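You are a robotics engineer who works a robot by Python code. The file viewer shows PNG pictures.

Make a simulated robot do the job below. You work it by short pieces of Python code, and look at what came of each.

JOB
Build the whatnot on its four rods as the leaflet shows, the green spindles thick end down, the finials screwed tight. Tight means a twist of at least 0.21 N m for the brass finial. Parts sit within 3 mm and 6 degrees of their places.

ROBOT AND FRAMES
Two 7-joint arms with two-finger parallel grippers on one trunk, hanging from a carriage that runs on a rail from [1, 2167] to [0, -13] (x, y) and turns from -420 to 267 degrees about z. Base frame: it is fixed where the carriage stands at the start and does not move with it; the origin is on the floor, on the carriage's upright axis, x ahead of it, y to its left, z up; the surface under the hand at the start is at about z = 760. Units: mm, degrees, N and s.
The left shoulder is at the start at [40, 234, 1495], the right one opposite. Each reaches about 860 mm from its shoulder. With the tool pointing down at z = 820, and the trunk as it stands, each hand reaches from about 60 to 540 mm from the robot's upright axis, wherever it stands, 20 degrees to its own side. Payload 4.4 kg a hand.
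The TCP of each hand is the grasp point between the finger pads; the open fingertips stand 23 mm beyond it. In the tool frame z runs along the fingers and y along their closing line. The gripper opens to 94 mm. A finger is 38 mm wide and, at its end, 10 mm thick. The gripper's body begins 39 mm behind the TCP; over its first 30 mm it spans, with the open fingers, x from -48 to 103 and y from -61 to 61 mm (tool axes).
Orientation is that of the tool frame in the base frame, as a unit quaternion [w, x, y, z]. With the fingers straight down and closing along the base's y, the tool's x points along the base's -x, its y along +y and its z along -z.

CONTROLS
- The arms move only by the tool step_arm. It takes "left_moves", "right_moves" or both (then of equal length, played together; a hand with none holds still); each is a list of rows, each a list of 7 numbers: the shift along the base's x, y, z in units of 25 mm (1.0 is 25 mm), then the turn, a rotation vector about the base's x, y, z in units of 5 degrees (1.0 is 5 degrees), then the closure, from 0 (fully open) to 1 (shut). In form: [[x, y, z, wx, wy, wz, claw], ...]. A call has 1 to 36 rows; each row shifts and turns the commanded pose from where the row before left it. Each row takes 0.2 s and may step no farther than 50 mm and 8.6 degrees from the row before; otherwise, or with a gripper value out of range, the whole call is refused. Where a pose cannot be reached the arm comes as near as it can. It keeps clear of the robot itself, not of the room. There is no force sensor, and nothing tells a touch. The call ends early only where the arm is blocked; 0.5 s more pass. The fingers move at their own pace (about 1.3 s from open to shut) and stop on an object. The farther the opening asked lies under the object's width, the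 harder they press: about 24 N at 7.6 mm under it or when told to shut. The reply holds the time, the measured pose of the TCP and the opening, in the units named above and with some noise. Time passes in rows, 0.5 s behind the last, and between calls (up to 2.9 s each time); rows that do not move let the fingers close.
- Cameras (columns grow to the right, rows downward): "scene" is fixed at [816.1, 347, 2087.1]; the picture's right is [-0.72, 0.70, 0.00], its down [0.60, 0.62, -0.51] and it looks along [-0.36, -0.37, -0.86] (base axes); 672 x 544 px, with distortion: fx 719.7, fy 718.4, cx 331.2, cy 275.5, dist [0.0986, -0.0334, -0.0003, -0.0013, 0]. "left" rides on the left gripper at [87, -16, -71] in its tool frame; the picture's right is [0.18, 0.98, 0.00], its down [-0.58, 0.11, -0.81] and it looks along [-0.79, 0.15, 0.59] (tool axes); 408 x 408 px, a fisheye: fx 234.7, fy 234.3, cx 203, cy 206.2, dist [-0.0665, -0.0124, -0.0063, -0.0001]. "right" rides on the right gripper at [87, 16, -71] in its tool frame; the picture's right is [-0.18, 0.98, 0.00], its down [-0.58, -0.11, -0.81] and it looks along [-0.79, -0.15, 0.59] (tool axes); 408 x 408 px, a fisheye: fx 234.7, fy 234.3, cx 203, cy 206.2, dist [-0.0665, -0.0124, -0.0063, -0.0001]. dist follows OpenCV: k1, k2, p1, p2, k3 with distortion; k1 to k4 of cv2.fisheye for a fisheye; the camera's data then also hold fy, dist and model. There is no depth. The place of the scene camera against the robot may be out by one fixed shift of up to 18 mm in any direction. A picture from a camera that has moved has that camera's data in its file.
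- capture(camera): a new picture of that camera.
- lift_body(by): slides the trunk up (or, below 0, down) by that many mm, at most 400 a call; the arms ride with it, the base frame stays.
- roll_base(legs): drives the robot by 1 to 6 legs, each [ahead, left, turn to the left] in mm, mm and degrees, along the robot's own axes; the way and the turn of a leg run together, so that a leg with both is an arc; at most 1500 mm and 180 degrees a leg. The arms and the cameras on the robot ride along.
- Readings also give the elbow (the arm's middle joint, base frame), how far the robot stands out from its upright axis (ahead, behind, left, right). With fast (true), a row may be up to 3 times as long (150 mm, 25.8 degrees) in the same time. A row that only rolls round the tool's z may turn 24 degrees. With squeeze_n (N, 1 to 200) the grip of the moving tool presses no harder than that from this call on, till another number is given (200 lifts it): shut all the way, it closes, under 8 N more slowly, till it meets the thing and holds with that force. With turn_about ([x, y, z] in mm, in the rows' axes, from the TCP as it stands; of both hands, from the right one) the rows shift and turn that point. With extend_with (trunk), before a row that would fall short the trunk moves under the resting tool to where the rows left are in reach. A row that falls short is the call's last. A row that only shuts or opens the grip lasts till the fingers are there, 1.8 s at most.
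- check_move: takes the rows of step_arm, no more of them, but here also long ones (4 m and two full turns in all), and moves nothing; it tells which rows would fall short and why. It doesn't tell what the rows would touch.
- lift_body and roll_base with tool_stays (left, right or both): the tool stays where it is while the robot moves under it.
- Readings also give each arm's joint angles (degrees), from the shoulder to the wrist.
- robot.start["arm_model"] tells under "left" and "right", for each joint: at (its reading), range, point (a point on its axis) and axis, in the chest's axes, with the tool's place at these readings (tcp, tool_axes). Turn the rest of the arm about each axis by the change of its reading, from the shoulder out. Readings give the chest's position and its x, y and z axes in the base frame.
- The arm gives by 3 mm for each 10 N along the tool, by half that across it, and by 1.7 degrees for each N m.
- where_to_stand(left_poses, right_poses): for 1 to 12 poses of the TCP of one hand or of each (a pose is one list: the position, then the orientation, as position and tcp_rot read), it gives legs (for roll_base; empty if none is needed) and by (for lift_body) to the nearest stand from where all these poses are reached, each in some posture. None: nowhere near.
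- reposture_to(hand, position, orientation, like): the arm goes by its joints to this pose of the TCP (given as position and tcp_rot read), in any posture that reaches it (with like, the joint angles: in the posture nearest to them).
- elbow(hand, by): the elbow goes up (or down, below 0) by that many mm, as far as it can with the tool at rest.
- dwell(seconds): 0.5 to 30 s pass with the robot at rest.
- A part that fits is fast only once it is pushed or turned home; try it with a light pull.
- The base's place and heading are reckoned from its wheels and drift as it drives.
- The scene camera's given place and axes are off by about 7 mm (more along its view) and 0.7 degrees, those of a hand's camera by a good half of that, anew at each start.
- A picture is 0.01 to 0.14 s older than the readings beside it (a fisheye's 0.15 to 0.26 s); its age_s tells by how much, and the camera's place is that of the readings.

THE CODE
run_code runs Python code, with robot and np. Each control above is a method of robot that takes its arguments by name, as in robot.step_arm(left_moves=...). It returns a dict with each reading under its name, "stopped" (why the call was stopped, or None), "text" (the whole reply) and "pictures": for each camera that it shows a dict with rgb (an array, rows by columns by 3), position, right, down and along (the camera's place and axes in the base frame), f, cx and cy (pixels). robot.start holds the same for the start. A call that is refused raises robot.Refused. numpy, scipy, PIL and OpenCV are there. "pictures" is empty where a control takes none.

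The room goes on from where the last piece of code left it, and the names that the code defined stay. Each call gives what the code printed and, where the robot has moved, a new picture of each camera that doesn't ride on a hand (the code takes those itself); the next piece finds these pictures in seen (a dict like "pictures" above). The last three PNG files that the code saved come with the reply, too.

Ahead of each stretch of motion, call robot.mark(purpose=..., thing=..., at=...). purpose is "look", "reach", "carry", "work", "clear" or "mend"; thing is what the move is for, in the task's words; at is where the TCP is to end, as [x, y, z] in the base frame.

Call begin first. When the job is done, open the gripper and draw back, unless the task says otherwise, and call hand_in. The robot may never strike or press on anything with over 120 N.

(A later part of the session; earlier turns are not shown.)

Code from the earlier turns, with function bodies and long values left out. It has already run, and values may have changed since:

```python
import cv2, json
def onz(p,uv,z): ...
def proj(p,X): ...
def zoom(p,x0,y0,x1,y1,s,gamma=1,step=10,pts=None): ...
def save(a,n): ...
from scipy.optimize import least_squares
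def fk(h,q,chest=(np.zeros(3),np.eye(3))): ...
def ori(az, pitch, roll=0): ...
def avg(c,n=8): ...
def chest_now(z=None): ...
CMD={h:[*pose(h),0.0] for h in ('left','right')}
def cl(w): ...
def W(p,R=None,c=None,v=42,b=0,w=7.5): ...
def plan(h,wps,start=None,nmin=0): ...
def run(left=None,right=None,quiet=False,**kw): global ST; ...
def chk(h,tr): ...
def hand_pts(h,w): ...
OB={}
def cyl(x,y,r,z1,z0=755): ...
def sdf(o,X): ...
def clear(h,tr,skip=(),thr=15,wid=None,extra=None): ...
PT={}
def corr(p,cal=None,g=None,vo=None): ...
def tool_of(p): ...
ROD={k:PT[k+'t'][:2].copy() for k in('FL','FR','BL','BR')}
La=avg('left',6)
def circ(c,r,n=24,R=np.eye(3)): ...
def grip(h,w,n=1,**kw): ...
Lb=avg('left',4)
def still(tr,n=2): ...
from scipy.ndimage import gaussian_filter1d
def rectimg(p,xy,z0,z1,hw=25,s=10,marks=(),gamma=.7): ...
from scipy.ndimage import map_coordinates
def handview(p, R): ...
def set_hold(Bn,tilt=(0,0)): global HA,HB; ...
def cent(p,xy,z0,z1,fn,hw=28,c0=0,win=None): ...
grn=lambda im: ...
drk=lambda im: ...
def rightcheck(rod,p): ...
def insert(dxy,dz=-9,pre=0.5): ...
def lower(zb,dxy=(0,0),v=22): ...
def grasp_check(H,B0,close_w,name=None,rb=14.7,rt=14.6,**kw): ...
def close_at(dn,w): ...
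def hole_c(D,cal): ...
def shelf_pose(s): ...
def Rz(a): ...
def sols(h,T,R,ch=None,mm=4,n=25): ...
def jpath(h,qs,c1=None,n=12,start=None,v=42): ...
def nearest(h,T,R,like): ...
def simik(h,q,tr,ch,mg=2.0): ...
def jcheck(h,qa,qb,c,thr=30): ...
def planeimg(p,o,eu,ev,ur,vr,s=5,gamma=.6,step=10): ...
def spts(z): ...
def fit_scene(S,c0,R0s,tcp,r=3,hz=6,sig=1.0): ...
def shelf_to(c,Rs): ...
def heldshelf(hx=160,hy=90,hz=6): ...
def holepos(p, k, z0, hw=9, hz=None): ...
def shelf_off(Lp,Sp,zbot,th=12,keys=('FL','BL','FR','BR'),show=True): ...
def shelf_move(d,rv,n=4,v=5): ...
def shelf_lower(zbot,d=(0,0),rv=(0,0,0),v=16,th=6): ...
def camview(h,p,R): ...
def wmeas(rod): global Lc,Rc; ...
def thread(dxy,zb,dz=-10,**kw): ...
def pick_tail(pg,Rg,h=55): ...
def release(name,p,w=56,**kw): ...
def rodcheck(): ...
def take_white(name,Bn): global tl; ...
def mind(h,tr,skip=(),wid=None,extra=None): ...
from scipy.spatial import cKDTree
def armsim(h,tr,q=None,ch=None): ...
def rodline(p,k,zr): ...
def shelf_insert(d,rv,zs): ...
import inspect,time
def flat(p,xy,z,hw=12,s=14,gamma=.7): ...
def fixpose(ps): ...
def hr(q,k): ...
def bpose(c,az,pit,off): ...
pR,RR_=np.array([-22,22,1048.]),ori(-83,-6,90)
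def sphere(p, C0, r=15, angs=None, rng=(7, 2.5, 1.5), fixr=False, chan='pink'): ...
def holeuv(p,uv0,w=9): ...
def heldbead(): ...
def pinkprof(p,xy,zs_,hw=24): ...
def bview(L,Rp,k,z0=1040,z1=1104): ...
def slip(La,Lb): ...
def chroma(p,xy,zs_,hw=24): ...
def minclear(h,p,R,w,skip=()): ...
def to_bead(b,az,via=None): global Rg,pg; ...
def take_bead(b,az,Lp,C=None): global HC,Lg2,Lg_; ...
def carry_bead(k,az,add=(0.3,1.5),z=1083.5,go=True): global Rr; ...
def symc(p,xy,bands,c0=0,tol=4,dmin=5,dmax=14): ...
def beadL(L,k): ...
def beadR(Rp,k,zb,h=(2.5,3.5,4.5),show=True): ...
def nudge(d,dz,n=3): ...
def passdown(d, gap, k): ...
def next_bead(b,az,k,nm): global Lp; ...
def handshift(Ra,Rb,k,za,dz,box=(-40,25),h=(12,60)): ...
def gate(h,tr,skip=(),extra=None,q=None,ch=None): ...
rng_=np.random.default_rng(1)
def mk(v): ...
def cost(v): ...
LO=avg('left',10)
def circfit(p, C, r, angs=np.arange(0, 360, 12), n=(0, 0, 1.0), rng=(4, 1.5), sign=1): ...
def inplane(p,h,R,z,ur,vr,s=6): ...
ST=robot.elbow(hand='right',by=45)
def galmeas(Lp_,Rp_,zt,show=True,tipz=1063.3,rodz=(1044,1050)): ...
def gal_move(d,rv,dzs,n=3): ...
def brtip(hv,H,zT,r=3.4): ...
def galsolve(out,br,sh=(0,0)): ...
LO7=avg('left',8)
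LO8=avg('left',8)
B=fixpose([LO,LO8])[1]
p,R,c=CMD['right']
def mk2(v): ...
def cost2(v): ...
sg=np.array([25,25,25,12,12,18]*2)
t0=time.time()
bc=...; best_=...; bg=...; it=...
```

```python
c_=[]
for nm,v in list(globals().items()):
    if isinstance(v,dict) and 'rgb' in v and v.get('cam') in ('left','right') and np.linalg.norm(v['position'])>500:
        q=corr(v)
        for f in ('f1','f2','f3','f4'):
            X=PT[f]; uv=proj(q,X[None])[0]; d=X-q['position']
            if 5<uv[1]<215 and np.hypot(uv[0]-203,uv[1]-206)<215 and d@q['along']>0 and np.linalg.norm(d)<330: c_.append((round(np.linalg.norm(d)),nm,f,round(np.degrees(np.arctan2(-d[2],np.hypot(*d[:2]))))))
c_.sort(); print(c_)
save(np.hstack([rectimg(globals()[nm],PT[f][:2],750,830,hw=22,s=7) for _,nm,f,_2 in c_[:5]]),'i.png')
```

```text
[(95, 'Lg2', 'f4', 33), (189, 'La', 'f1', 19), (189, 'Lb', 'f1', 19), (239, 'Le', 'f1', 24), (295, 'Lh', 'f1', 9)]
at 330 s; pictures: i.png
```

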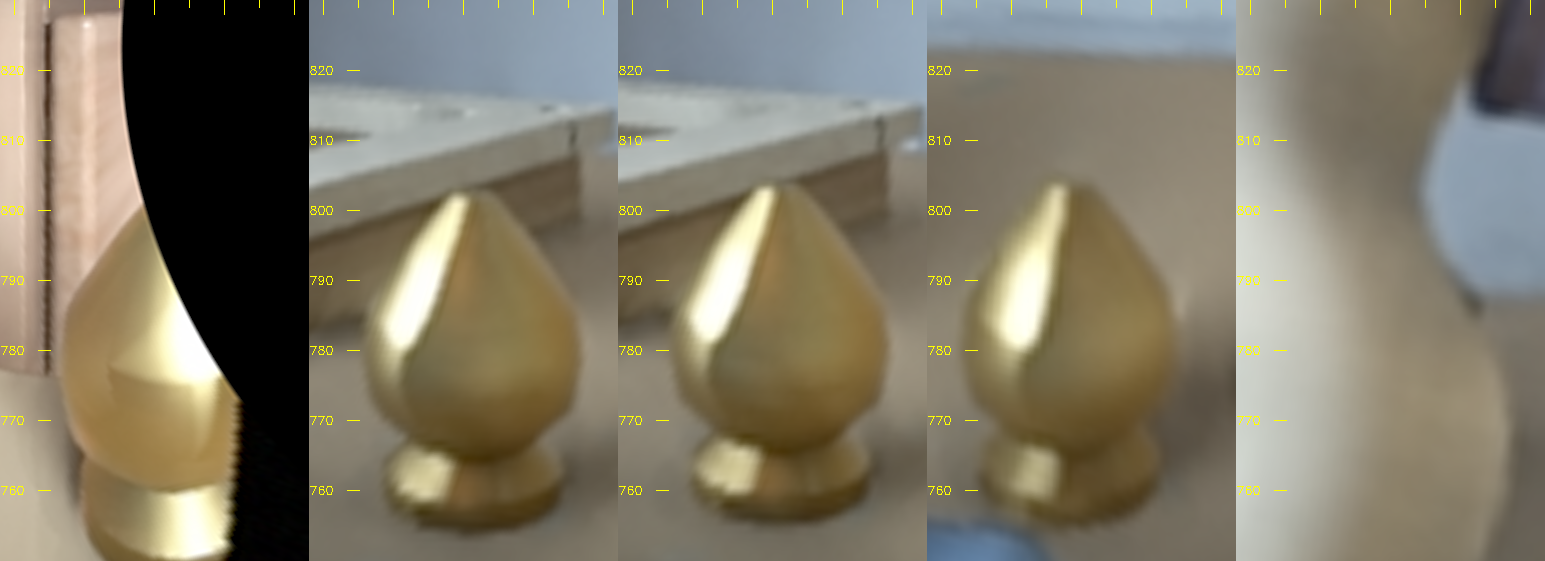

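```python
def jgate(h,qa,qb,c,n=21):
    ch=chest_now(); m=(1e9,); T_=[];E=[]; am=(1e9,)
    for t in np.linspace(0,1,n):
        q=np.array(qa)*(1-t)+np.array(qb)*t; T,O,pts,_=fk(h,q,ch); T_.append(T); E.append(pts[3])
        for k,Pn in hand_pts(h,round(94*(1-c))).items():
            X=Pn[::2]@O.T+T
            for nm,o in OB.items():
                d=sdf(o,X).min()
                if d<m[0]: m=(round(float(d)),nm,k,round(t,2))
        X=pts[3]+np.linspace(0,1,15)[:,None]*(pts[5]-pts[3])
        for nm,o in OB.items():
            d=sdf(o,X).min()-45
            if d<am[0]: am=(round(float(d)),nm)
    return m,am,np.round(T_[::4]).astype(int).tolist(),np.min(E,0).round()
qold=[-11.5,24.9,-74.8,135.2,-97.5,-78.4,-17.5]
for dp,R2 in (([0,0,70],R),([-30,40,90],ori(-90,55,0)),([-20,90,100],ori(-90,50,20))):
    tr=plan('right',[W(p+[0,0,22],v=16,b=10),W(p+[0,0,55],b=15),W(p+dp,R2,cl(70))],start=(p,R,cl(50))); g=gate('right',tr[1:]); print(g)
    print('   ',jgate('right',g['q'],qold,cl(70)))
```

```text
{'n': 3, 'hand': (8, 'galR', 'fing'), 'arm': (126, 'FR', 'fore'), 'mg': [92, 58, 61, 15, 98, 13, 94], 'short': False, 'q': [78.0, 34.8, -81.4, 129.3, 66.3, -101.5, -77.7], 'el': [-339.0, -187.0, 1242.0]}
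    ((-13, 'wFR', 'fing', np.float64(0.5)), (36, 'galR'), [[-18, -180, 1126], [13, -182, 1055], [30, -158, 1012], [28, -114, 998], [7, -53, 1010], [-24, 22, 1047]], array([-362., -187.,  955.]))
{'n': 5, 'hand': (8, 'galR', 'fing'), 'arm': (128, 'FR', 'fore'), 'mg': [91, 57, 61, 2, 101, 2, 94], 'short': True, 'q': [77.9, 34.2, -83.7, 142.0, 51.7, -113.0, -69.5], 'el': [-335.0, -188.0, 1240.0]}
    ((-12, 'bFR', 'fing', np.float64(0.4)), (73, 'galR'), [[-39, -150, 1144], [1, -151, 1090], [21, -135, 1053], [17, -102, 1033], [-1, -49, 1030], [-24, 22, 1047]], array([-362., -188.,  955.]))
{'n': 7, 'hand': (8, 'galR', 'fing'), 'arm': (127, 'FR', 'fore'), 'mg': [79, 45, 50, 2, 100, 2, 94], 'short': True, 'q': [91.3, 22.3, -96.7, 142.0, 58.9, -113.0, -31.2], 'el': [-257.0, -210.0, 1309.0]}
    ((-6, 'shelf2', 'fing', np.float64(0.55)), (74, 'galR'), [[-5, -117, 1153], [50, -111, 1100], [73, -100, 1069], [60, -81, 1049], [21, -43, 1040], [-24, 22, 1047]], array([-362., -210.,  952.]))
at 330 s; pictures: none, as the robot has not moved
```

```python
OB['sweep']=cyl(*ROD['BR'],125,1210,1125)
res=[]
tips=np.array([[*ROD[k],z] for k in ROD for z in (1055,1092)])
def vis(p_,R_):
    cam=camview('right',p_,R_); d=(tips-cam['position'])@R_; ang=np.degrees(np.arctan2(-d[:,0],d[:,2])); uv=proj(cam,tips)
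    lat=np.degrees(np.arctan2(d[:,1],np.hypot(d[:,0],d[:,2])))
    return ang.max()<58 and lat.min()>-24 and lat.max()<12.5,np.linalg.norm(d[::2],axis=1),cam['position'],ang,lat
for x in (-170,-130,-90,-50):
  for y in (-470,-430,-390):
    for z in (1080,1120,1160):
      for az in (35,50,65):
        for pit in (55,63,71):
            R_=ori(az,pit,180); p_=np.array([x,y,z],float); ok,ds,cp,ang,lat=vis(p_,R_)
            if ang.max()>58: continue
            res.append((ds.sum(),x,y,z,az,pit,ok,lat[::2].round()))
res.sort(key=lambda a:a[0]); print(len(res),sum(a[6] for a in res)); n=0
for a in res:
    if not a[6] and not (a[7].min()>-24 and a[7].max()<15): continue
    R_=ori(a[4],a[5],180); p_=np.array(a[1:4],float)
    if minclear('right',p_,R_,90)[0]<35: continue
    tr=plan('right',[W(p+[0,0,22],v=16,b=10),W(p+[0,-10,65],b=25),W(p_,R_,cl(90))],start=(p,R,cl(50))); g=gate('right',tr[2:],skip=('sweep',))
    print(a,g); n+=1
    if n>14: break
```

```text
178 9
(np.float64(1803.484575164869), -50, -470, 1080, 65, 55, np.False_, array([-13.,  14., -23.,   9.])) {'n': 10, 'hand': (34, 'galR', 'fing'), 'arm': (-2, 'sweep', 'fore'), 'mg': [80, 24, 2, 2, 47, 2, 20], 'short': True, 'q': [89.5, 1.2, 145.0, 4.0, -116.9, -113.0, -151.8], 'el': [-168.0, -207.0, 1276.0]}
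(np.float64(1824.1771009865963), -50, -470, 1120, 65, 55, np.False_, array([-13.,  13., -23.,   9.])) {'n': 10, 'hand': (34, 'galR', 'fing'), 'arm': (5, 'sweep', 'elb'), 'mg': [2, 2, 2, 2, 2, 2, 2], 'short': True, 'q': [-64.0, -21.0, -145.0, 4.0, -162.0, -113.0, -170.0], 'el': [-141.0, 508.0, 1177.0]}
(np.float64(1825.3083635395772), -50, -470, 1120, 65, 63, np.False_, array([-13.,  13., -23.,   9.])) {'n': 9, 'hand': (34, 'galR', 'fing'), 'arm': (8, 'sweep', 'fore'), 'mg': [84, 25, 65, 2, 69, 7, 33], 'short': True, 'q': [85.9, 2.4, -65.9, 4.0, 82.9, -108.0, -139.3], 'el': [-130.0, -200.0, 1291.0]}
(np.float64(1850.3441383175345), -130, -430, 1080, 50, 55, np.False_, array([-10.,  14., -21.,   3.])) {'n': 11, 'hand': (25, 'BR', 'fing'), 'arm': (3, 'sweep', 'fore'), 'mg': [93, 52, 65, 17, 60, 12, 61], 'short': False, 'q': [75.0, 28.8, -70.0, 44.3, 104.3, -103.2, -111.0], 'el': [-302.0, -195.0, 1227.0]}
(np.float64(1858.9122270867474), -50, -470, 1160, 65, 55, np.False_, array([-13.,  13., -23.,   8.])) {'n': 10, 'hand': (35, 'galR', 'fing'), 'arm': (8, 'sweep', 'fore'), 'mg': [59, 11, 2, 2, 2, 2, 19], 'short': True, 'q': [92.1, 1.3, -145.0, 4.0, 162.0, -113.0, -140.8], 'el': [-133.0, -201.0, 1293.0]}
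(np.float64(1865.129232394842), -50, -470, 1160, 65, 63, np.False_, array([-13.,  13., -23.,   8.])) {'n': 9, 'hand': (35, 'galR', 'fing'), 'arm': (8, 'sweep', 'elb'), 'mg': [81, 20, 32, 2, 64, 2, 27], 'short': True, 'q': [89.2, -3.0, 114.6, 4.0, -99.6, -113.0, -144.9], 'el': [-151.0, -205.0, 1287.0]}
(np.float64(1870.8151906831126), -130, -430, 1120, 50, 55, np.False_, array([-10.,  13., -21.,   3.])) {'n': 11, 'hand': (35, 'galR', 'fing'), 'arm': (8, 'sweep', 'fore'), 'mg': [92, 53, 65, 17, 59, 9, 64], 'short': False, 'q': [77.8, 29.8, -69.2, 46.6, 105.4, -105.9, -107.8], 'el': [-308.0, -197.0, 1244.0]}
(np.float64(1871.7197952241695), -130, -430, 1120, 50, 63, np.False_, array([-10.,  13., -21.,   3.])) {'n': 10, 'hand': (36, 'BR', 'fing'), 'arm': (9, 'sweep', 'fore'), 'mg': [92, 55, 65, 17, 64, 13, 67], 'short': False, 'q': [78.1, 31.9, -70.2, 53.8, 100.0, -102.5, -104.5], 'el': [-322.0, -193.0, 1247.0]}
(np.float64(1905.1668093829628), -130, -430, 1160, 50, 55, np.False_, array([-10.,  13., -20.,   3.])) {'n': 11, 'hand': (36, 'galR', 'fing'), 'arm': (9, 'sweep', 'fore'), 'mg': [89, 53, 65, 17, 57, 6, 67], 'short': False, 'q': [80.9, 30.2, -68.5, 47.6, 106.6, -108.8, -105.2], 'el': [-310.0, -199.0, 1263.0]}
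(np.float64(1911.0982783452228), -130, -430, 1160, 50, 63, np.False_, array([ -9.,  13., -20.,   3.])) {'n': 10, 'hand': (36, 'galR', 'fing'), 'arm': (9, 'sweep', 'fore'), 'mg': [89, 55, 65, 17, 63, 9, 69], 'short': False, 'q': [81.3, 32.1, -69.4, 54.3, 101.2, -105.7, -102.5], 'el': [-322.0, -196.0, 1265.0]}
(np.float64(1961.0811410422389), -170, -430, 1080, 50, 55, np.True_, array([-12.,   9., -23.,  -2.])) {'n': 11, 'hand': (25, 'BR', 'fing'), 'arm': (7, 'sweep', 'fore'), 'mg': [93, 55, 65, 17, 59, 11, 58], 'short': False, 'q': [75.0, 32.5, -70.7, 44.7, 104.9, -104.4, -113.9], 'el': [-326.0, -189.0, 1229.0]}
(np.float64(1980.351009872556), -170, -430, 1120, 50, 55, np.True_, array([-12.,   9., -23.,  -2.])) {'n': 11, 'hand': (35, 'galR', 'fing'), 'arm': (8, 'sweep', 'fore'), 'mg': [92, 56, 65, 17, 58, 8, 61], 'short': False, 'q': [77.9, 33.5, -69.8, 47.0, 106.0, -107.2, -110.8], 'el': [-331.0, -190.0, 1246.0]}
(np.float64(1980.6194249458379), -170, -430, 1120, 50, 63, np.True_, array([-12.,   9., -23.,  -2.])) {'n': 10, 'hand': (36, 'BR', 'fing'), 'arm': (9, 'sweep', 'fore'), 'mg': [92, 59, 65, 17, 63, 12, 64], 'short': False, 'q': [78.1, 35.8, -70.6, 54.4, 100.7, -103.4, -107.5], 'el': [-346.0, -186.0, 1249.0]}
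(np.float64(2012.7578946472274), -170, -430, 1160, 50, 55, np.True_, array([-12.,   9., -22.,  -2.])) {'n': 11, 'hand': (36, 'galR', 'fing'), 'arm': (9, 'sweep', 'fore'), 'mg': [89, 57, 65, 17, 57, 5, 64], 'short': False, 'q': [80.9, 33.9, -69.1, 48.0, 107.0, -110.1, -108.2], 'el': [-333.0, -192.0, 1264.0]}
(np.float64(2017.7945681795456), -170, -430, 1160, 50, 63, np.True_, array([-12.,   9., -22.,  -2.])) {'n': 10, 'hand': (36, 'galR', 'fing'), 'arm': (9, 'sweep', 'fore'), 'mg': [89, 59, 65, 17, 62, 8, 66], 'short': False, 'q': [81.2, 36.0, -69.8, 54.9, 101.7, -106.7, -105.5], 'el': [-346.0, -188.0, 1267.0]}
at 330 s; pictures: none, as the robot has not moved
```

```python
pR2,RR2=np.array([-148,-425,1110.]),ori(48,62,180); print(vis(pR2,RR2),minclear('right',pR2,RR2,90))
trR=plan('right',[W(p+[0,0,22],v=16,b=10),W(p+[-3,-8,72],b=28),W(pR2,RR2,cl(90))],start=(p,R,cl(50))); print(gate('right',trR[1:],skip=('sweep',))); clear('right',trR,thr=25,skip=('sweep',)); print(armsim('right',trR)[1][:,0].min())
SW=OB.pop('sweep')
FZ={'f1':760,'f2':770,'f3':770,'f4':760}; FG=34.   # TCP above the finial's base
for k in FZ: OB[k]=cyl(PT[k][0],PT[k][1],15.5,FZ[k]+44)
def vert(az): return ori(az,90,180)
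pg=np.array([*PT['f2'][:2],770+FG]); Rg=vert(-85)
trL=plan('left',[W([400,-130,1080],ori(-140,80,180),cl(60),b=90),W(pg+[0,0,90],Rg,cl(50),b=25),W(pg+[0,0,48],v=20)])
g=gate('left',trL); print(g)
tr2=plan('left',[W(pg,v=12),W(pg+[0,0,50],b=20),W([330,-170,1150],vert(-50),b=90),W([*(ROD['BR']+[30,5]),1130],vert(-20),b=20),W([*ROD['BR'],1100],v=16),W([*ROD['BR'],1086.5],v=16)],start=trL[-1])
print(gate('left',tr2,q=g['q'],skip=('f2','BR','galB','galR','board')))
```

```text
(np.False_, array([603.06, 433.5 , 532.8 , 328.81]), array([-228.55, -490.12, 1134.09]), array([54.36, 57.92, 51.23, 56.22, 52.88, 57.12, 48.08, 54.49]), array([ -9.47,  -9.53,  12.53,  12.69, -20.45, -20.62,   1.25,   1.28])) (70.6, 'sweep', 'fing')
{'n': 11, 'hand': (9, 'galR', 'fing'), 'arm': (-20, 'sweep', 'fore'), 'mg': [92, 58, 62, 16, 63, 14, 69], 'short': False, 'q': [76.5, 34.8, -69.8, 56.0, 101.1, -101.4, -103.5], 'el': [-340.0, -187.0, 1240.0]}
clear: {('shelf2', 'fing'): (21.2, 0), ('galR', 'fing'): (8.2, 0)}
-388.63952614316383
{'n': 16, 'hand': (18, 'f2', 'fing'), 'arm': (133, 'shelf2', 'fore'), 'mg': [96, 62, 91, 27, 78, 21, 138], 'short': False, 'q': [29.5, 55.5, -55.9, 98.1, 56.7, -75.8, 29.6], 'el': [552.0, 196.0, 1111.0]}
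{'n': 25, 'hand': (22, 'bBR', 'fing'), 'arm': (43, 'FL', 'elb'), 'mg': [94, 19, 77, 30, 87, 2, 36], 'short': False, 'q': [67.5, -4.1, -70.1, 80.8, 63.3, -106.0, 135.0], 'el': [255.0, -89.0, 1172.0]}
at 330 s; pictures: none, as the robot has not moved
```

```python
robot.mark(purpose='clear',thing='gallery',at=list(pR2)); grip('right',50,quiet=True)
LO9=avg('left',6)
run(right=trR)
robot.mark(purpose='reach',thing='brass finial',at=list(pg))
run(left=still(trL,2))
RO=avg('right',12); Lp=avg('left',6); S23=avg('scene',8)
save(np.hstack([rectimg(RO,ROD[k],1005,1085,hw=24,s=7) for k in ROD]),'i.png')
save(zoom(Lp,100,0,320,240,4,.7,pts=proj(corr(Lp),np.array([[*PT['f2'][:2],z] for z in (770,790,814)]))),'a.png')
```

```text
right 12 rows [-149.2, -426.4, 1111.3] err [-1.59 -1.12  2.32] [ 0.03 -0.3   0.17] w 90.1 q [76.8, 34.7, -69.7, 55.3, 101.2, -101.8, -104.1] el [-341.1, -188.2, 1238.1] chest 1302.3 t 333.2
left 18 rows [446.7, -99.9, 851.1] err [ 0.36 -2.78 -0.16] [0.02 0.07 0.23] w 50.4 q [29.4, 55.0, -55.5, 97.4, 56.6, -75.9, 29.5] el [550.5, 195.6, 1111.3] chest 1306.2 t 336.9
at 337 s; pictures: scene, i.png, a.png
```

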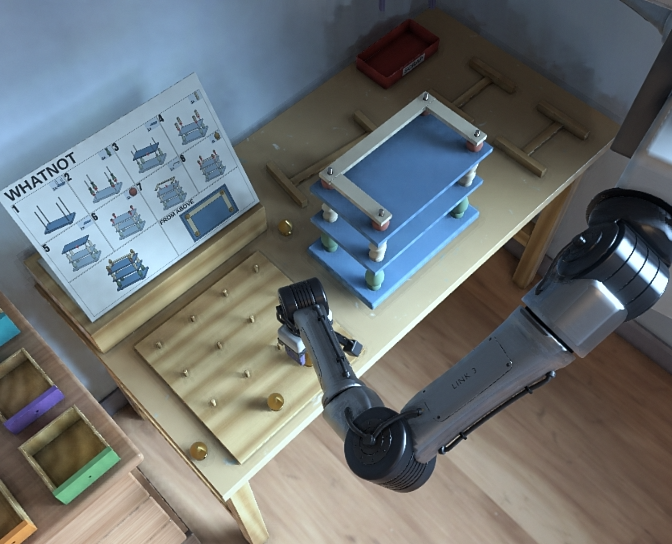

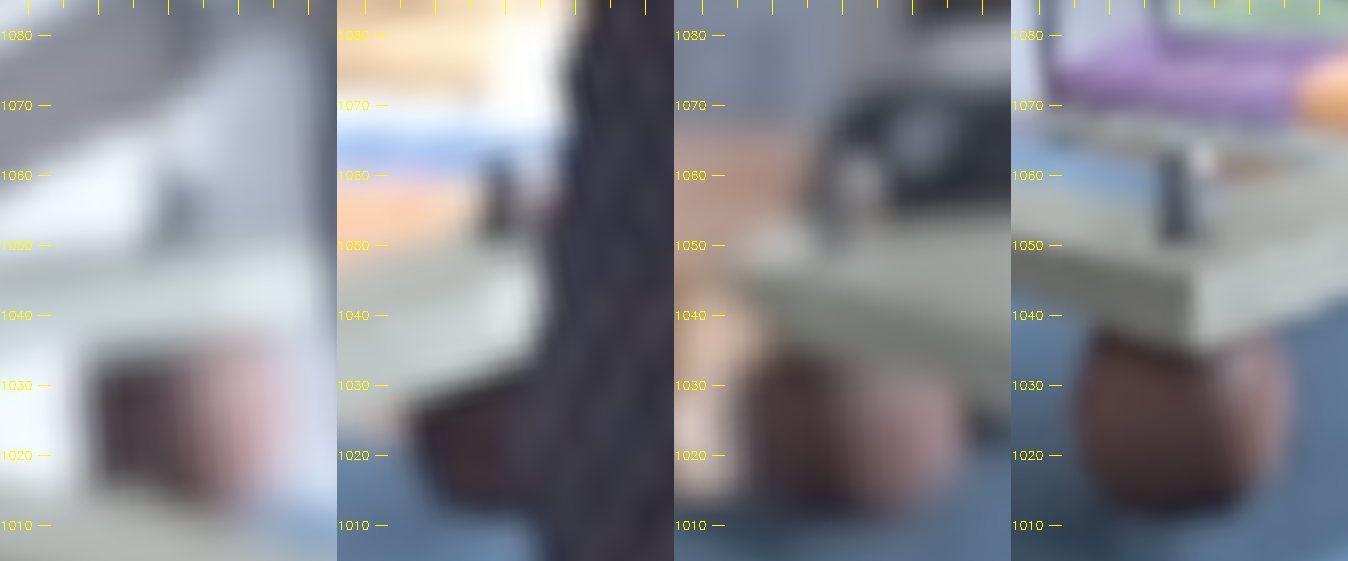

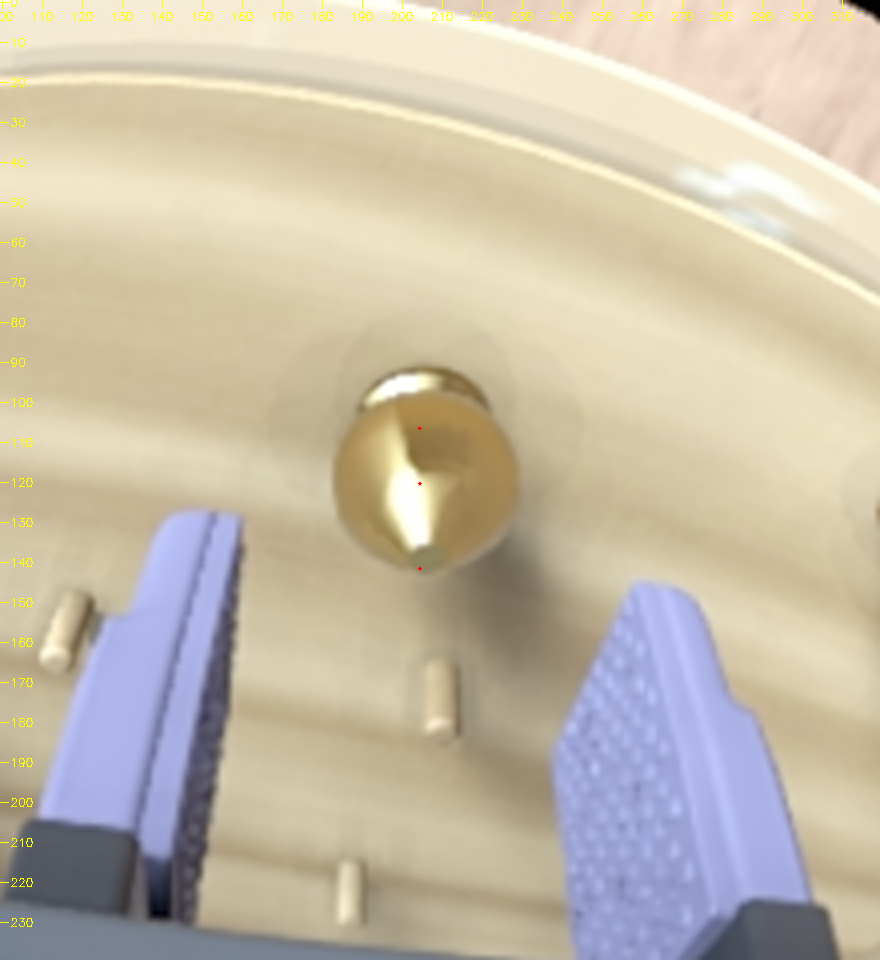

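```python
from scipy.interpolate import PchipInterpolator
PZ=np.array([0,1.,4,6.5,9,12,15.5,20,24.5,30,36,42,43.]); PRr=np.array([12,12.6,12.5,11,9.3,12.3,14.5,15.3,14.7,11.8,7.5,2.8,2.2])
def lathe_pts(q,B,pr,H=1.0,A=None):
    zz=np.linspace(0,43,130); th=np.linspace(0,2*np.pi,181)[:-1]; f=PchipInterpolator(PZ,pr)
    Z,T=np.meshgrid(zz,th,indexing='ij'); X=B+np.stack([f(Z)*np.cos(T),f(Z)*np.sin(T),Z*H],-1); uv=proj(q,X.reshape(-1,3)).reshape(*Z.shape,2)
    lo=uv.reshape(-1,2).min(0)-4; S=8; sz=((uv.reshape(-1,2).max(0)+4-lo)*S).astype(int); m=np.zeros(sz[::-1],np.uint8)
    for i in range(len(zz)): cv2.fillPoly(m,[((uv[i]-lo)*S).round().astype(np.int32)],1)
    c=max(cv2.findContours(m,cv2.RETR_EXTERNAL,cv2.CHAIN_APPROX_NONE)[0],key=len)[:,0].astype(float); cs=gaussian_filter1d(c,6,axis=0,mode='wrap'); t=np.gradient(cs,axis=0); n=np.c_[-t[:,1],t[:,0]]; n/=np.linalg.norm(n,axis=1)[:,None]
    idx=np.arange(0,len(c),12); j=cKDTree(uv.reshape(-1,2)).query(c[idx]/S+lo)[1]
    return Z.ravel()[j],T.ravel()[j],n[idx]
def lathe_uv(q,B,pr,z,t,H=1.0):
    r=PchipInterpolator(PZ,pr)(z); return proj(q,B+np.c_[r*np.cos(t),r*np.sin(t),z*H])
def find_edge(p,uv,n,g_):
    im=np.asarray(p['rgb'],np.float32); ss=np.arange(-g_-2,g_+2.01,.1); Pn=uv[:,None]+ss[None,:,None]*n[:,None]
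    pr=np.stack([map_coordinates(im[...,k],[Pn[...,1],Pn[...,0]],order=3,mode='nearest') for k in range(3)],-1)
    g=np.linalg.norm(gaussian_filter1d(np.sqrt(np.clip(pr,1,None)),5,axis=1,order=1),axis=2); g[:,np.abs(ss)>g_]=0
    return uv+ss[g.argmax(1)][:,None]*n
def finfit(p,B0,free=(1,1,1),rng=(5,2.5,1.3),keep=None,show=None):
    q=corr(p); B=np.array(B0,float); fr=np.array(free,float)
    for g_ in rng:
        z,t,n=lathe_pts(q,B,PRr)
        if keep is not None: m=keep(z,t,lathe_uv(q,B,PRr,z,t)); z,t,n=z[m],t[m],n[m]
        U=find_edge(p,lathe_uv(q,B,PRr,z,t),n,g_)
        s=least_squares(lambda x:np.r_[((lathe_uv(q,B+x*fr,PRr,z,t)-U)*n).sum(1),x*1e-3],[0,0,0],loss='cauchy',f_scale=.35); B=B+s.x*fr
    if show:
        u=lathe_uv(q,B,PRr,z,t); x0,y0=(u.min(0)-12).astype(int).clip(0); x1,y1=(u.max(0)+12).astype(int); save(zoom(p,x0,y0,x1,y1,max(4,int(700/(x1-x0))),.7,pts=u),show)
    return B,round(float(np.median(np.abs(s.fun))),2)
# refine the profile on the two side views and the view from above
V=[(La,np.array([*PT['f1'][:2],759.5])),(Lb,np.array([*PT['f1'][:2],760.])),(Lp,np.array([*PT['f2'][:2],770.]))]
Bs=[finfit(p_,B,(1,1,0))[0] for p_,B in V]; Bs=[finfit(p_,B,rng=(2.5,1.5))[0] if i<2 else B for i,((p_,_),B) in enumerate(zip(V,Bs))]; print(Bs)
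P0=PRr.copy()
for it in range(3):
    D=[]
    for (p_,_),B in zip(V,Bs):
        q=corr(p_); z,t,n=lathe_pts(q,B,PRr); D.append((q,z,t,n,find_edge(p_,lathe_uv(q,B,PRr,z,t),n,1.8)))
    def f(x):
        pr=x[:13]; o=[((lathe_uv(q,B+x[13+3*i:16+3*i],pr,z,t)-U)*n).sum(1) for i,((q,z,t,n,U),B) in enumerate(zip(D,Bs))]
        return np.r_[np.concatenate(o),(pr-P0)*.5,x[13:]*.3]
    s=least_squares(f,np.r_[PRr,np.zeros(9)],loss='soft_l1',f_scale=.3); PRr=s.x[:13]; Bs=[B+s.x[13+3*i:16+3*i] for i,B in enumerate(Bs)]
print(PRr.round(2),Bs,np.median(np.abs(s.fun)))
print(finfit(Lp,Bs[2],(1,1,1),show='a.png'),finfit(Lp,[*Bs[2][:2],770],(1,1,0)),finfit(La,Bs[0],show='b.png'))
```

```text
[array([ 268.58, -363.11,  761.23]), array([ 267.85, -363.86,  761.89]), array([447.31, -97.07, 770.  ])]
[10.42 10.98 11.76  8.94  8.94 12.03 13.88 14.44 14.   11.62  7.87  3.36  1.75] [array([ 268.91, -363.52,  760.39]), array([ 268.85, -363.19,  761.61]), array([445.37, -91.09, 778.53])] 0.34388628392838405
(array([445.3 , -90.89, 778.91]), 0.33) (array([448.1 , -96.16, 770.  ]), 0.93) (array([ 268.64, -364.06,  760.11]), 0.31)
at 337 s; pictures: a.png, b.png
```

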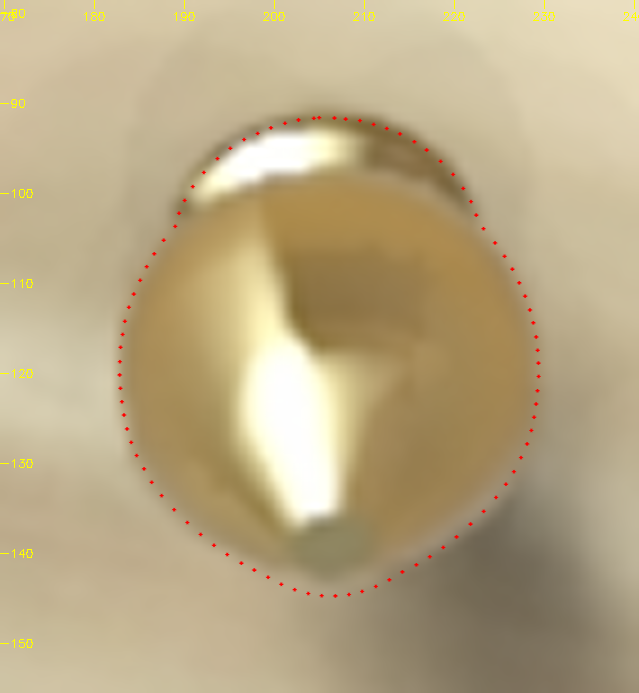

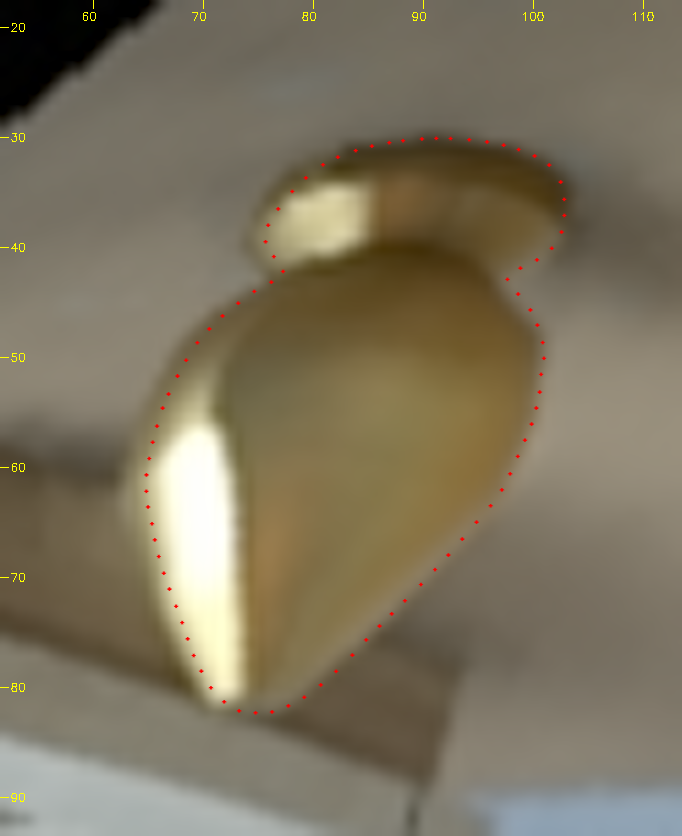

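```python
PRr=P0.copy(); q=corr(Lp); o=q['position']
Cb=onz(q,(206.2,119.7),790); d=Cb[:2]-o[:2]; d/=np.linalg.norm(d); print('bulb',Cb,'width',np.linalg.norm(onz(q,(183.2,119.5),790)-onz(q,(229.2,119.9),790)))
print('foot',onz(q,(206,91.2),771)[:2]+12.6*d,'foot width',np.linalg.norm(onz(q,(189,102.3),773)-onz(q,(222.6,102.3),773)))
for H in (41,42,43,44): print(H,onz(q,(206,139.2),770+H))
print(tool_of(Lp)[0],CMD['left'][0],ST['left_position'])
for nm,uv in (('peg',(209.5,181.3)),('peg',(187,229)),('peg',(113.7,164.3))): print(onz(q,uv,786))
for nm,uv in (('pegbase',(209.7,166.5)),('pegbase',(187,216)),('pegbase',(119,150))): print(onz(q,uv,770))
```

```text
bulb [447.23 -96.76 790.  ] width 30.76111621753746
foot [447.17 -96.08] foot width 24.029046158742243
41 [447.27 -97.79 811.  ]
42 [447.05 -97.06 812.  ]
43 [446.82 -96.34 813.  ]
44 [446.59 -95.61 814.  ]
[ 446.65 -100.43  851.84] [446.28 -97.65 852.  ] [446.7, -99.9, 851.1]
[ 469.34 -159.34  786.  ]
[ 469.19 -244.13  786.  ]
[ 384.51 -160.22  786.  ]
[ 468.95 -156.74  770.  ]
[ 467.84 -241.24  770.  ]
[ 385.01 -157.53  770.  ]
at 337 s; pictures: none, as the robot has not moved
```

```python
C=np.array([447.1,-96.5,770+FG]); e=np.array([0.3,-2.6,-0.6])
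run(left=still(plan('left',[W(C-e+[0,0,22],v=16,b=8),W(C-e,v=9)]),2))
Lg_=avg('left',6); RV=vert(-90); hv=handview(Lg_,RV); q=corr(hv)
def finover(p,B,name='a.png',box=(150,100,270,235),s=8):
    q=corr(p); z,t,n=lathe_pts(q,np.array(B,float),PRr); u=np.vstack([lathe_uv(q,np.array(B,float),PRr,z,t),proj(q,np.array([np.array(B)+[0,0,42.6]]))]); save(zoom(p,*box,s,.7,pts=u),name)
finover(hv,[0,0,-FG]); print(tool_of(Lg_)[0])
save(zoom(Lg_,60,60,360,245,4,.7),'b.png')
```

```text
left 8 rows [444.9, -94.6, 803.4] err [-2.05 -3.   -0.72] [0.04 0.15 0.22] w 50.4 q [27.1, 51.8, -56.8, 91.0, 53.9, -71.0, 27.4] el [538.9, 190.5, 1090.0] chest 1306.2 t 338.6
[444.75 -96.9  803.87]
at 339 s; pictures: scene, a.png, b.png
```

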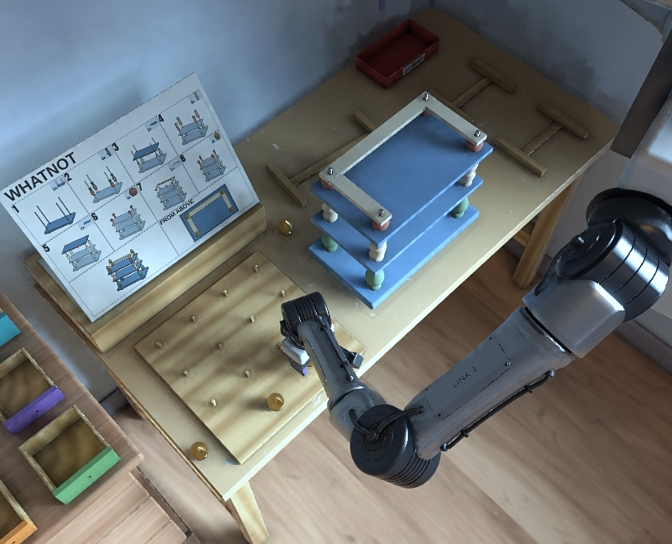

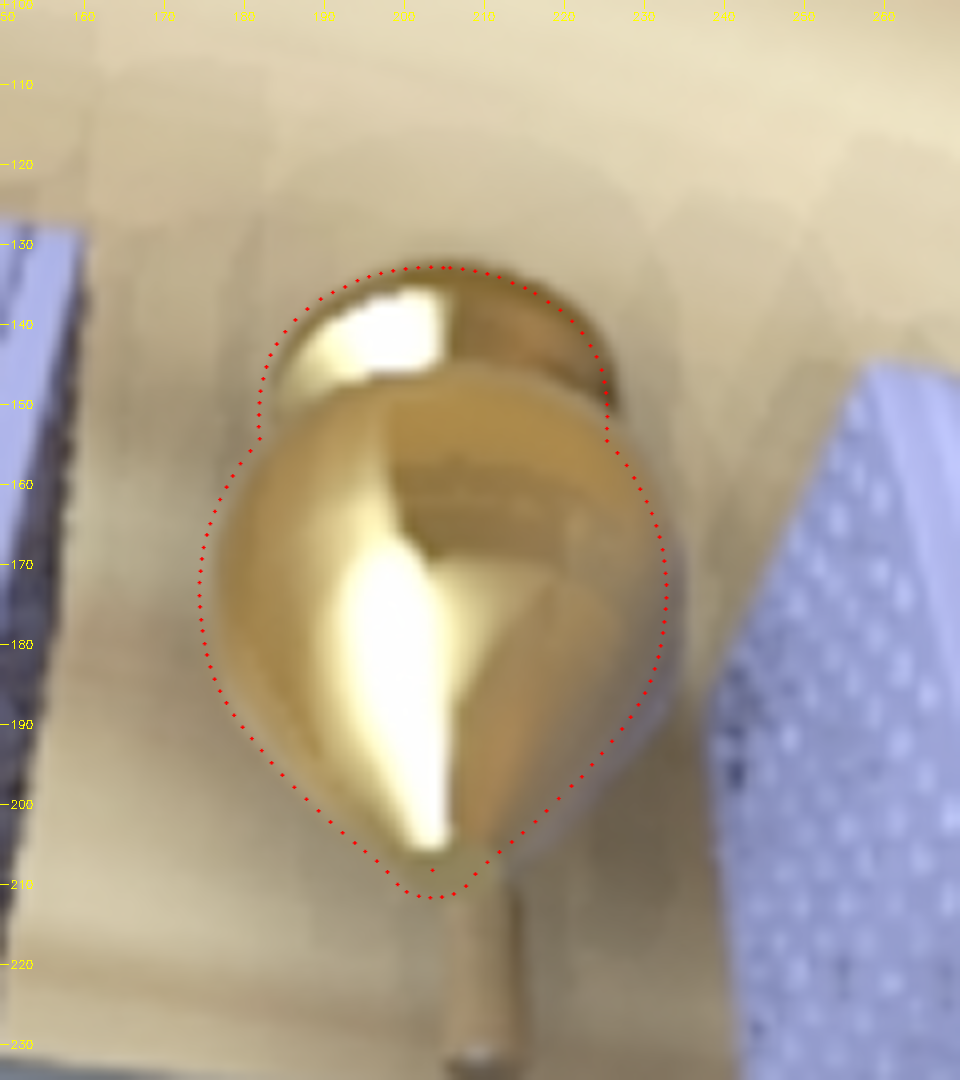

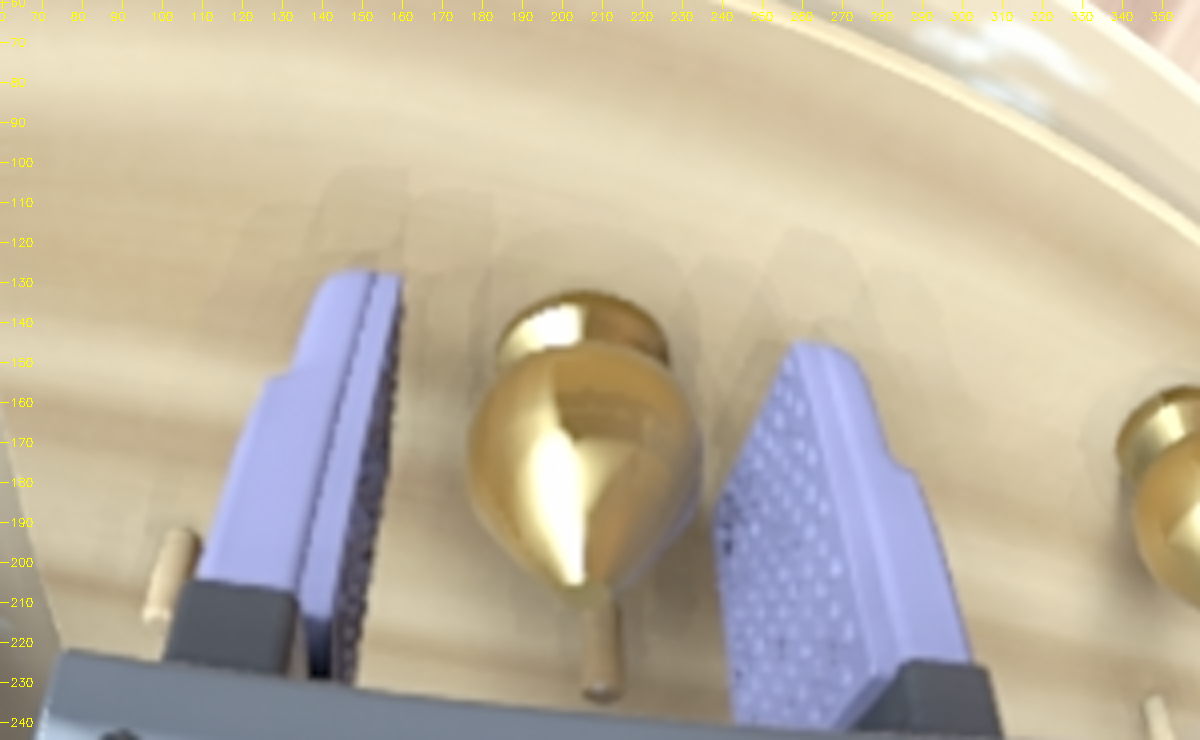

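```python
q=corr(Lg_); print(onz(q,(209.5,231.7),786),onz(q,(206,132.2),771),tool_of(Lg_)[0])
p,R,c=CMD['left']; q_=p+R@np.array([0.55,1.1,0])
run(left=[(q_,R,c),(q_,R,c),(q_,R,cl(10))])
Lg2=avg('left',6); hv=handview(Lg2,RV); finover(hv,[0,0,-FG]); print(tool_of(Lg2)[0],onz(corr(Lg2),(207.5,233),786))
```

```text
[ 468.16 -160.1   786.  ] [442.1  -83.75 771.  ] [444.75 -96.9  803.87]
left 3 rows [448.5, -96.2, 803.5] err [-1.42 -3.1   0.83] [-0.08 -0.03  0.19] w 30.6 q [27.0, 51.9, -56.7, 90.9, 54.0, -70.9, 27.2] el [538.2, 192.7, 1090.7] chest 1306.2 t 339.7
[446.42 -96.36 805.43] [ 469.92 -164.93  786.  ]
at 340 s; pictures: scene, a.png
```

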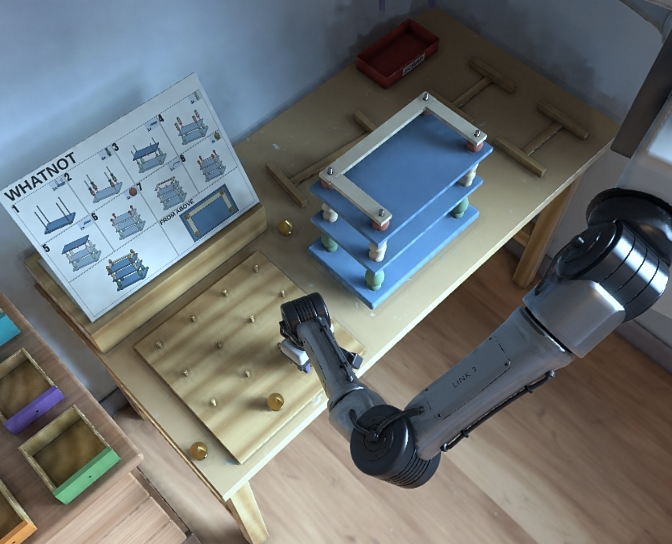

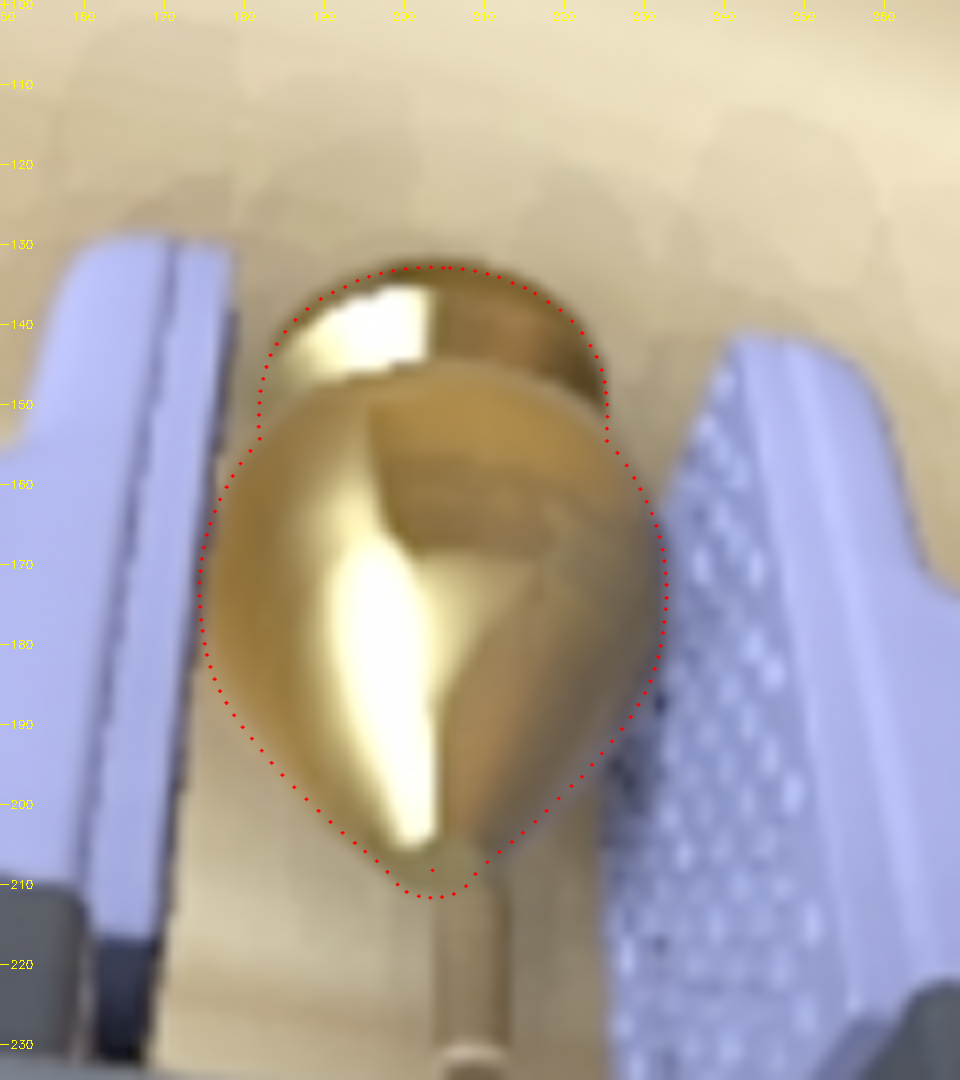

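```python
FX={'part':np.vstack([circ(np.array([0,0,FG-z]),r,12,np.eye(3)) for z,r in ((0,12.6),(10,12),(20,15.4),(32,11),(43,2))])}
OB.pop('f2',None)
def carry_fin(k,az,add=(0.4,1.8),go=True,z=1102.):
    p,R,c=CMD['left']; pr=np.array([ROD[k][0]+add[0],ROD[k][1]+add[1],z]); Rr=vert(az); a0=np.degrees(np.arctan2(-R[1,0],-R[0,0])); am=(a0+az)/2
    wp=[W(p+[0,0,45],v=22,b=20)]
    if pr[0]<100: wp+=[W([335,-170 if k=='BR' else -125,1122],vert(a0+.6*(az-a0)),b=70),W(pr+[34,0,20],Rr,b=20),W(pr,v=12)]
    else: wp+=[W([350,pr[1]*.7+p[1]*.3,1100],vert(a0+.8*(az-a0)),b=60),W(pr+[26,0,22],Rr,b=20),W(pr,v=12)]
    tr=plan('left',wp); g=gate('left',tr[2:-3]+tr[-1:],extra=FX,skip=(k,)); print(g); clear('left',tr[2:],thr=15,extra=FX); print(gate('left',tr)['short'])
    if not go: return tr
    assert g['hand'][0]>7 and g['arm'][0]>20
    robot.mark(purpose='carry',thing='brass finial to the '+{'F':'front','B':'back'}[k[0]]+{'L':' left','R':' right'}[k[1]]+' rod',at=list(pr-[0,0,4]))
    run(left=still(tr,3))
tr=carry_fin('BR',-25,go=False); chk('left',tr)
```

```text
{'n': 18, 'hand': (15, 'galB', 'part'), 'arm': (44, 'FL', 'elb'), 'mg': [95, 18, 79, 31, 91, 2, 42], 'short': False, 'q': [67.2, -4.7, -67.6, 81.5, 62.5, -108.6, 130.0], 'el': [252.0, -89.0, 1174.0]}
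clear: {('BR', 'part'): (8.6, 18)}
False
check: every row is in reach
at 340 s; pictures: scene
```

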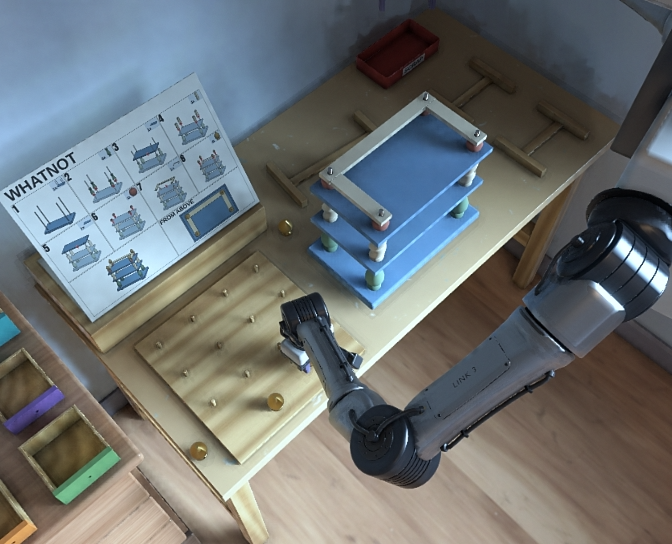

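```python
carry_fin('BR',-25)
Lf1=avg('left',6); Rf1=avg('right',12)
def fview(L,Rp,k,z0=1020,z1=1100):
    save(np.hstack([rectimg(L,ROD[k],z0,z1,hw=24,s=13,gamma=.6),rectimg(Rp,ROD[k],z0,z1,hw=24,s=13,gamma=.7)]),'i.png')
fview(Lf1,Rf1,'BR'); save(zoom(Lf1,40,0,380,245,3,.7),'b.png')
```

```text
{'n': 18, 'hand': (15, 'galB', 'part'), 'arm': (44, 'FL', 'elb'), 'mg': [95, 18, 79, 31, 91, 2, 42], 'short': False, 'q': [67.2, -4.7, -67.6, 81.5, 62.5, -108.6, 130.0], 'el': [252.0, -89.0, 1174.0]}
clear: {('BR', 'part'): (8.6, 18)}
False
left 25 rows [-18.7, -249.1, 1100.7] err [-0.95 -2.21 -1.87] [0.11 0.01 0.07] w 30.4 q [77.5, -2.1, -80.7, 80.8, 76.1, -97.4, 133.9] el [271.2, -107.5, 1229.4] chest 1303.3 t 344.8
at 345 s; pictures: scene, i.png, b.png
```

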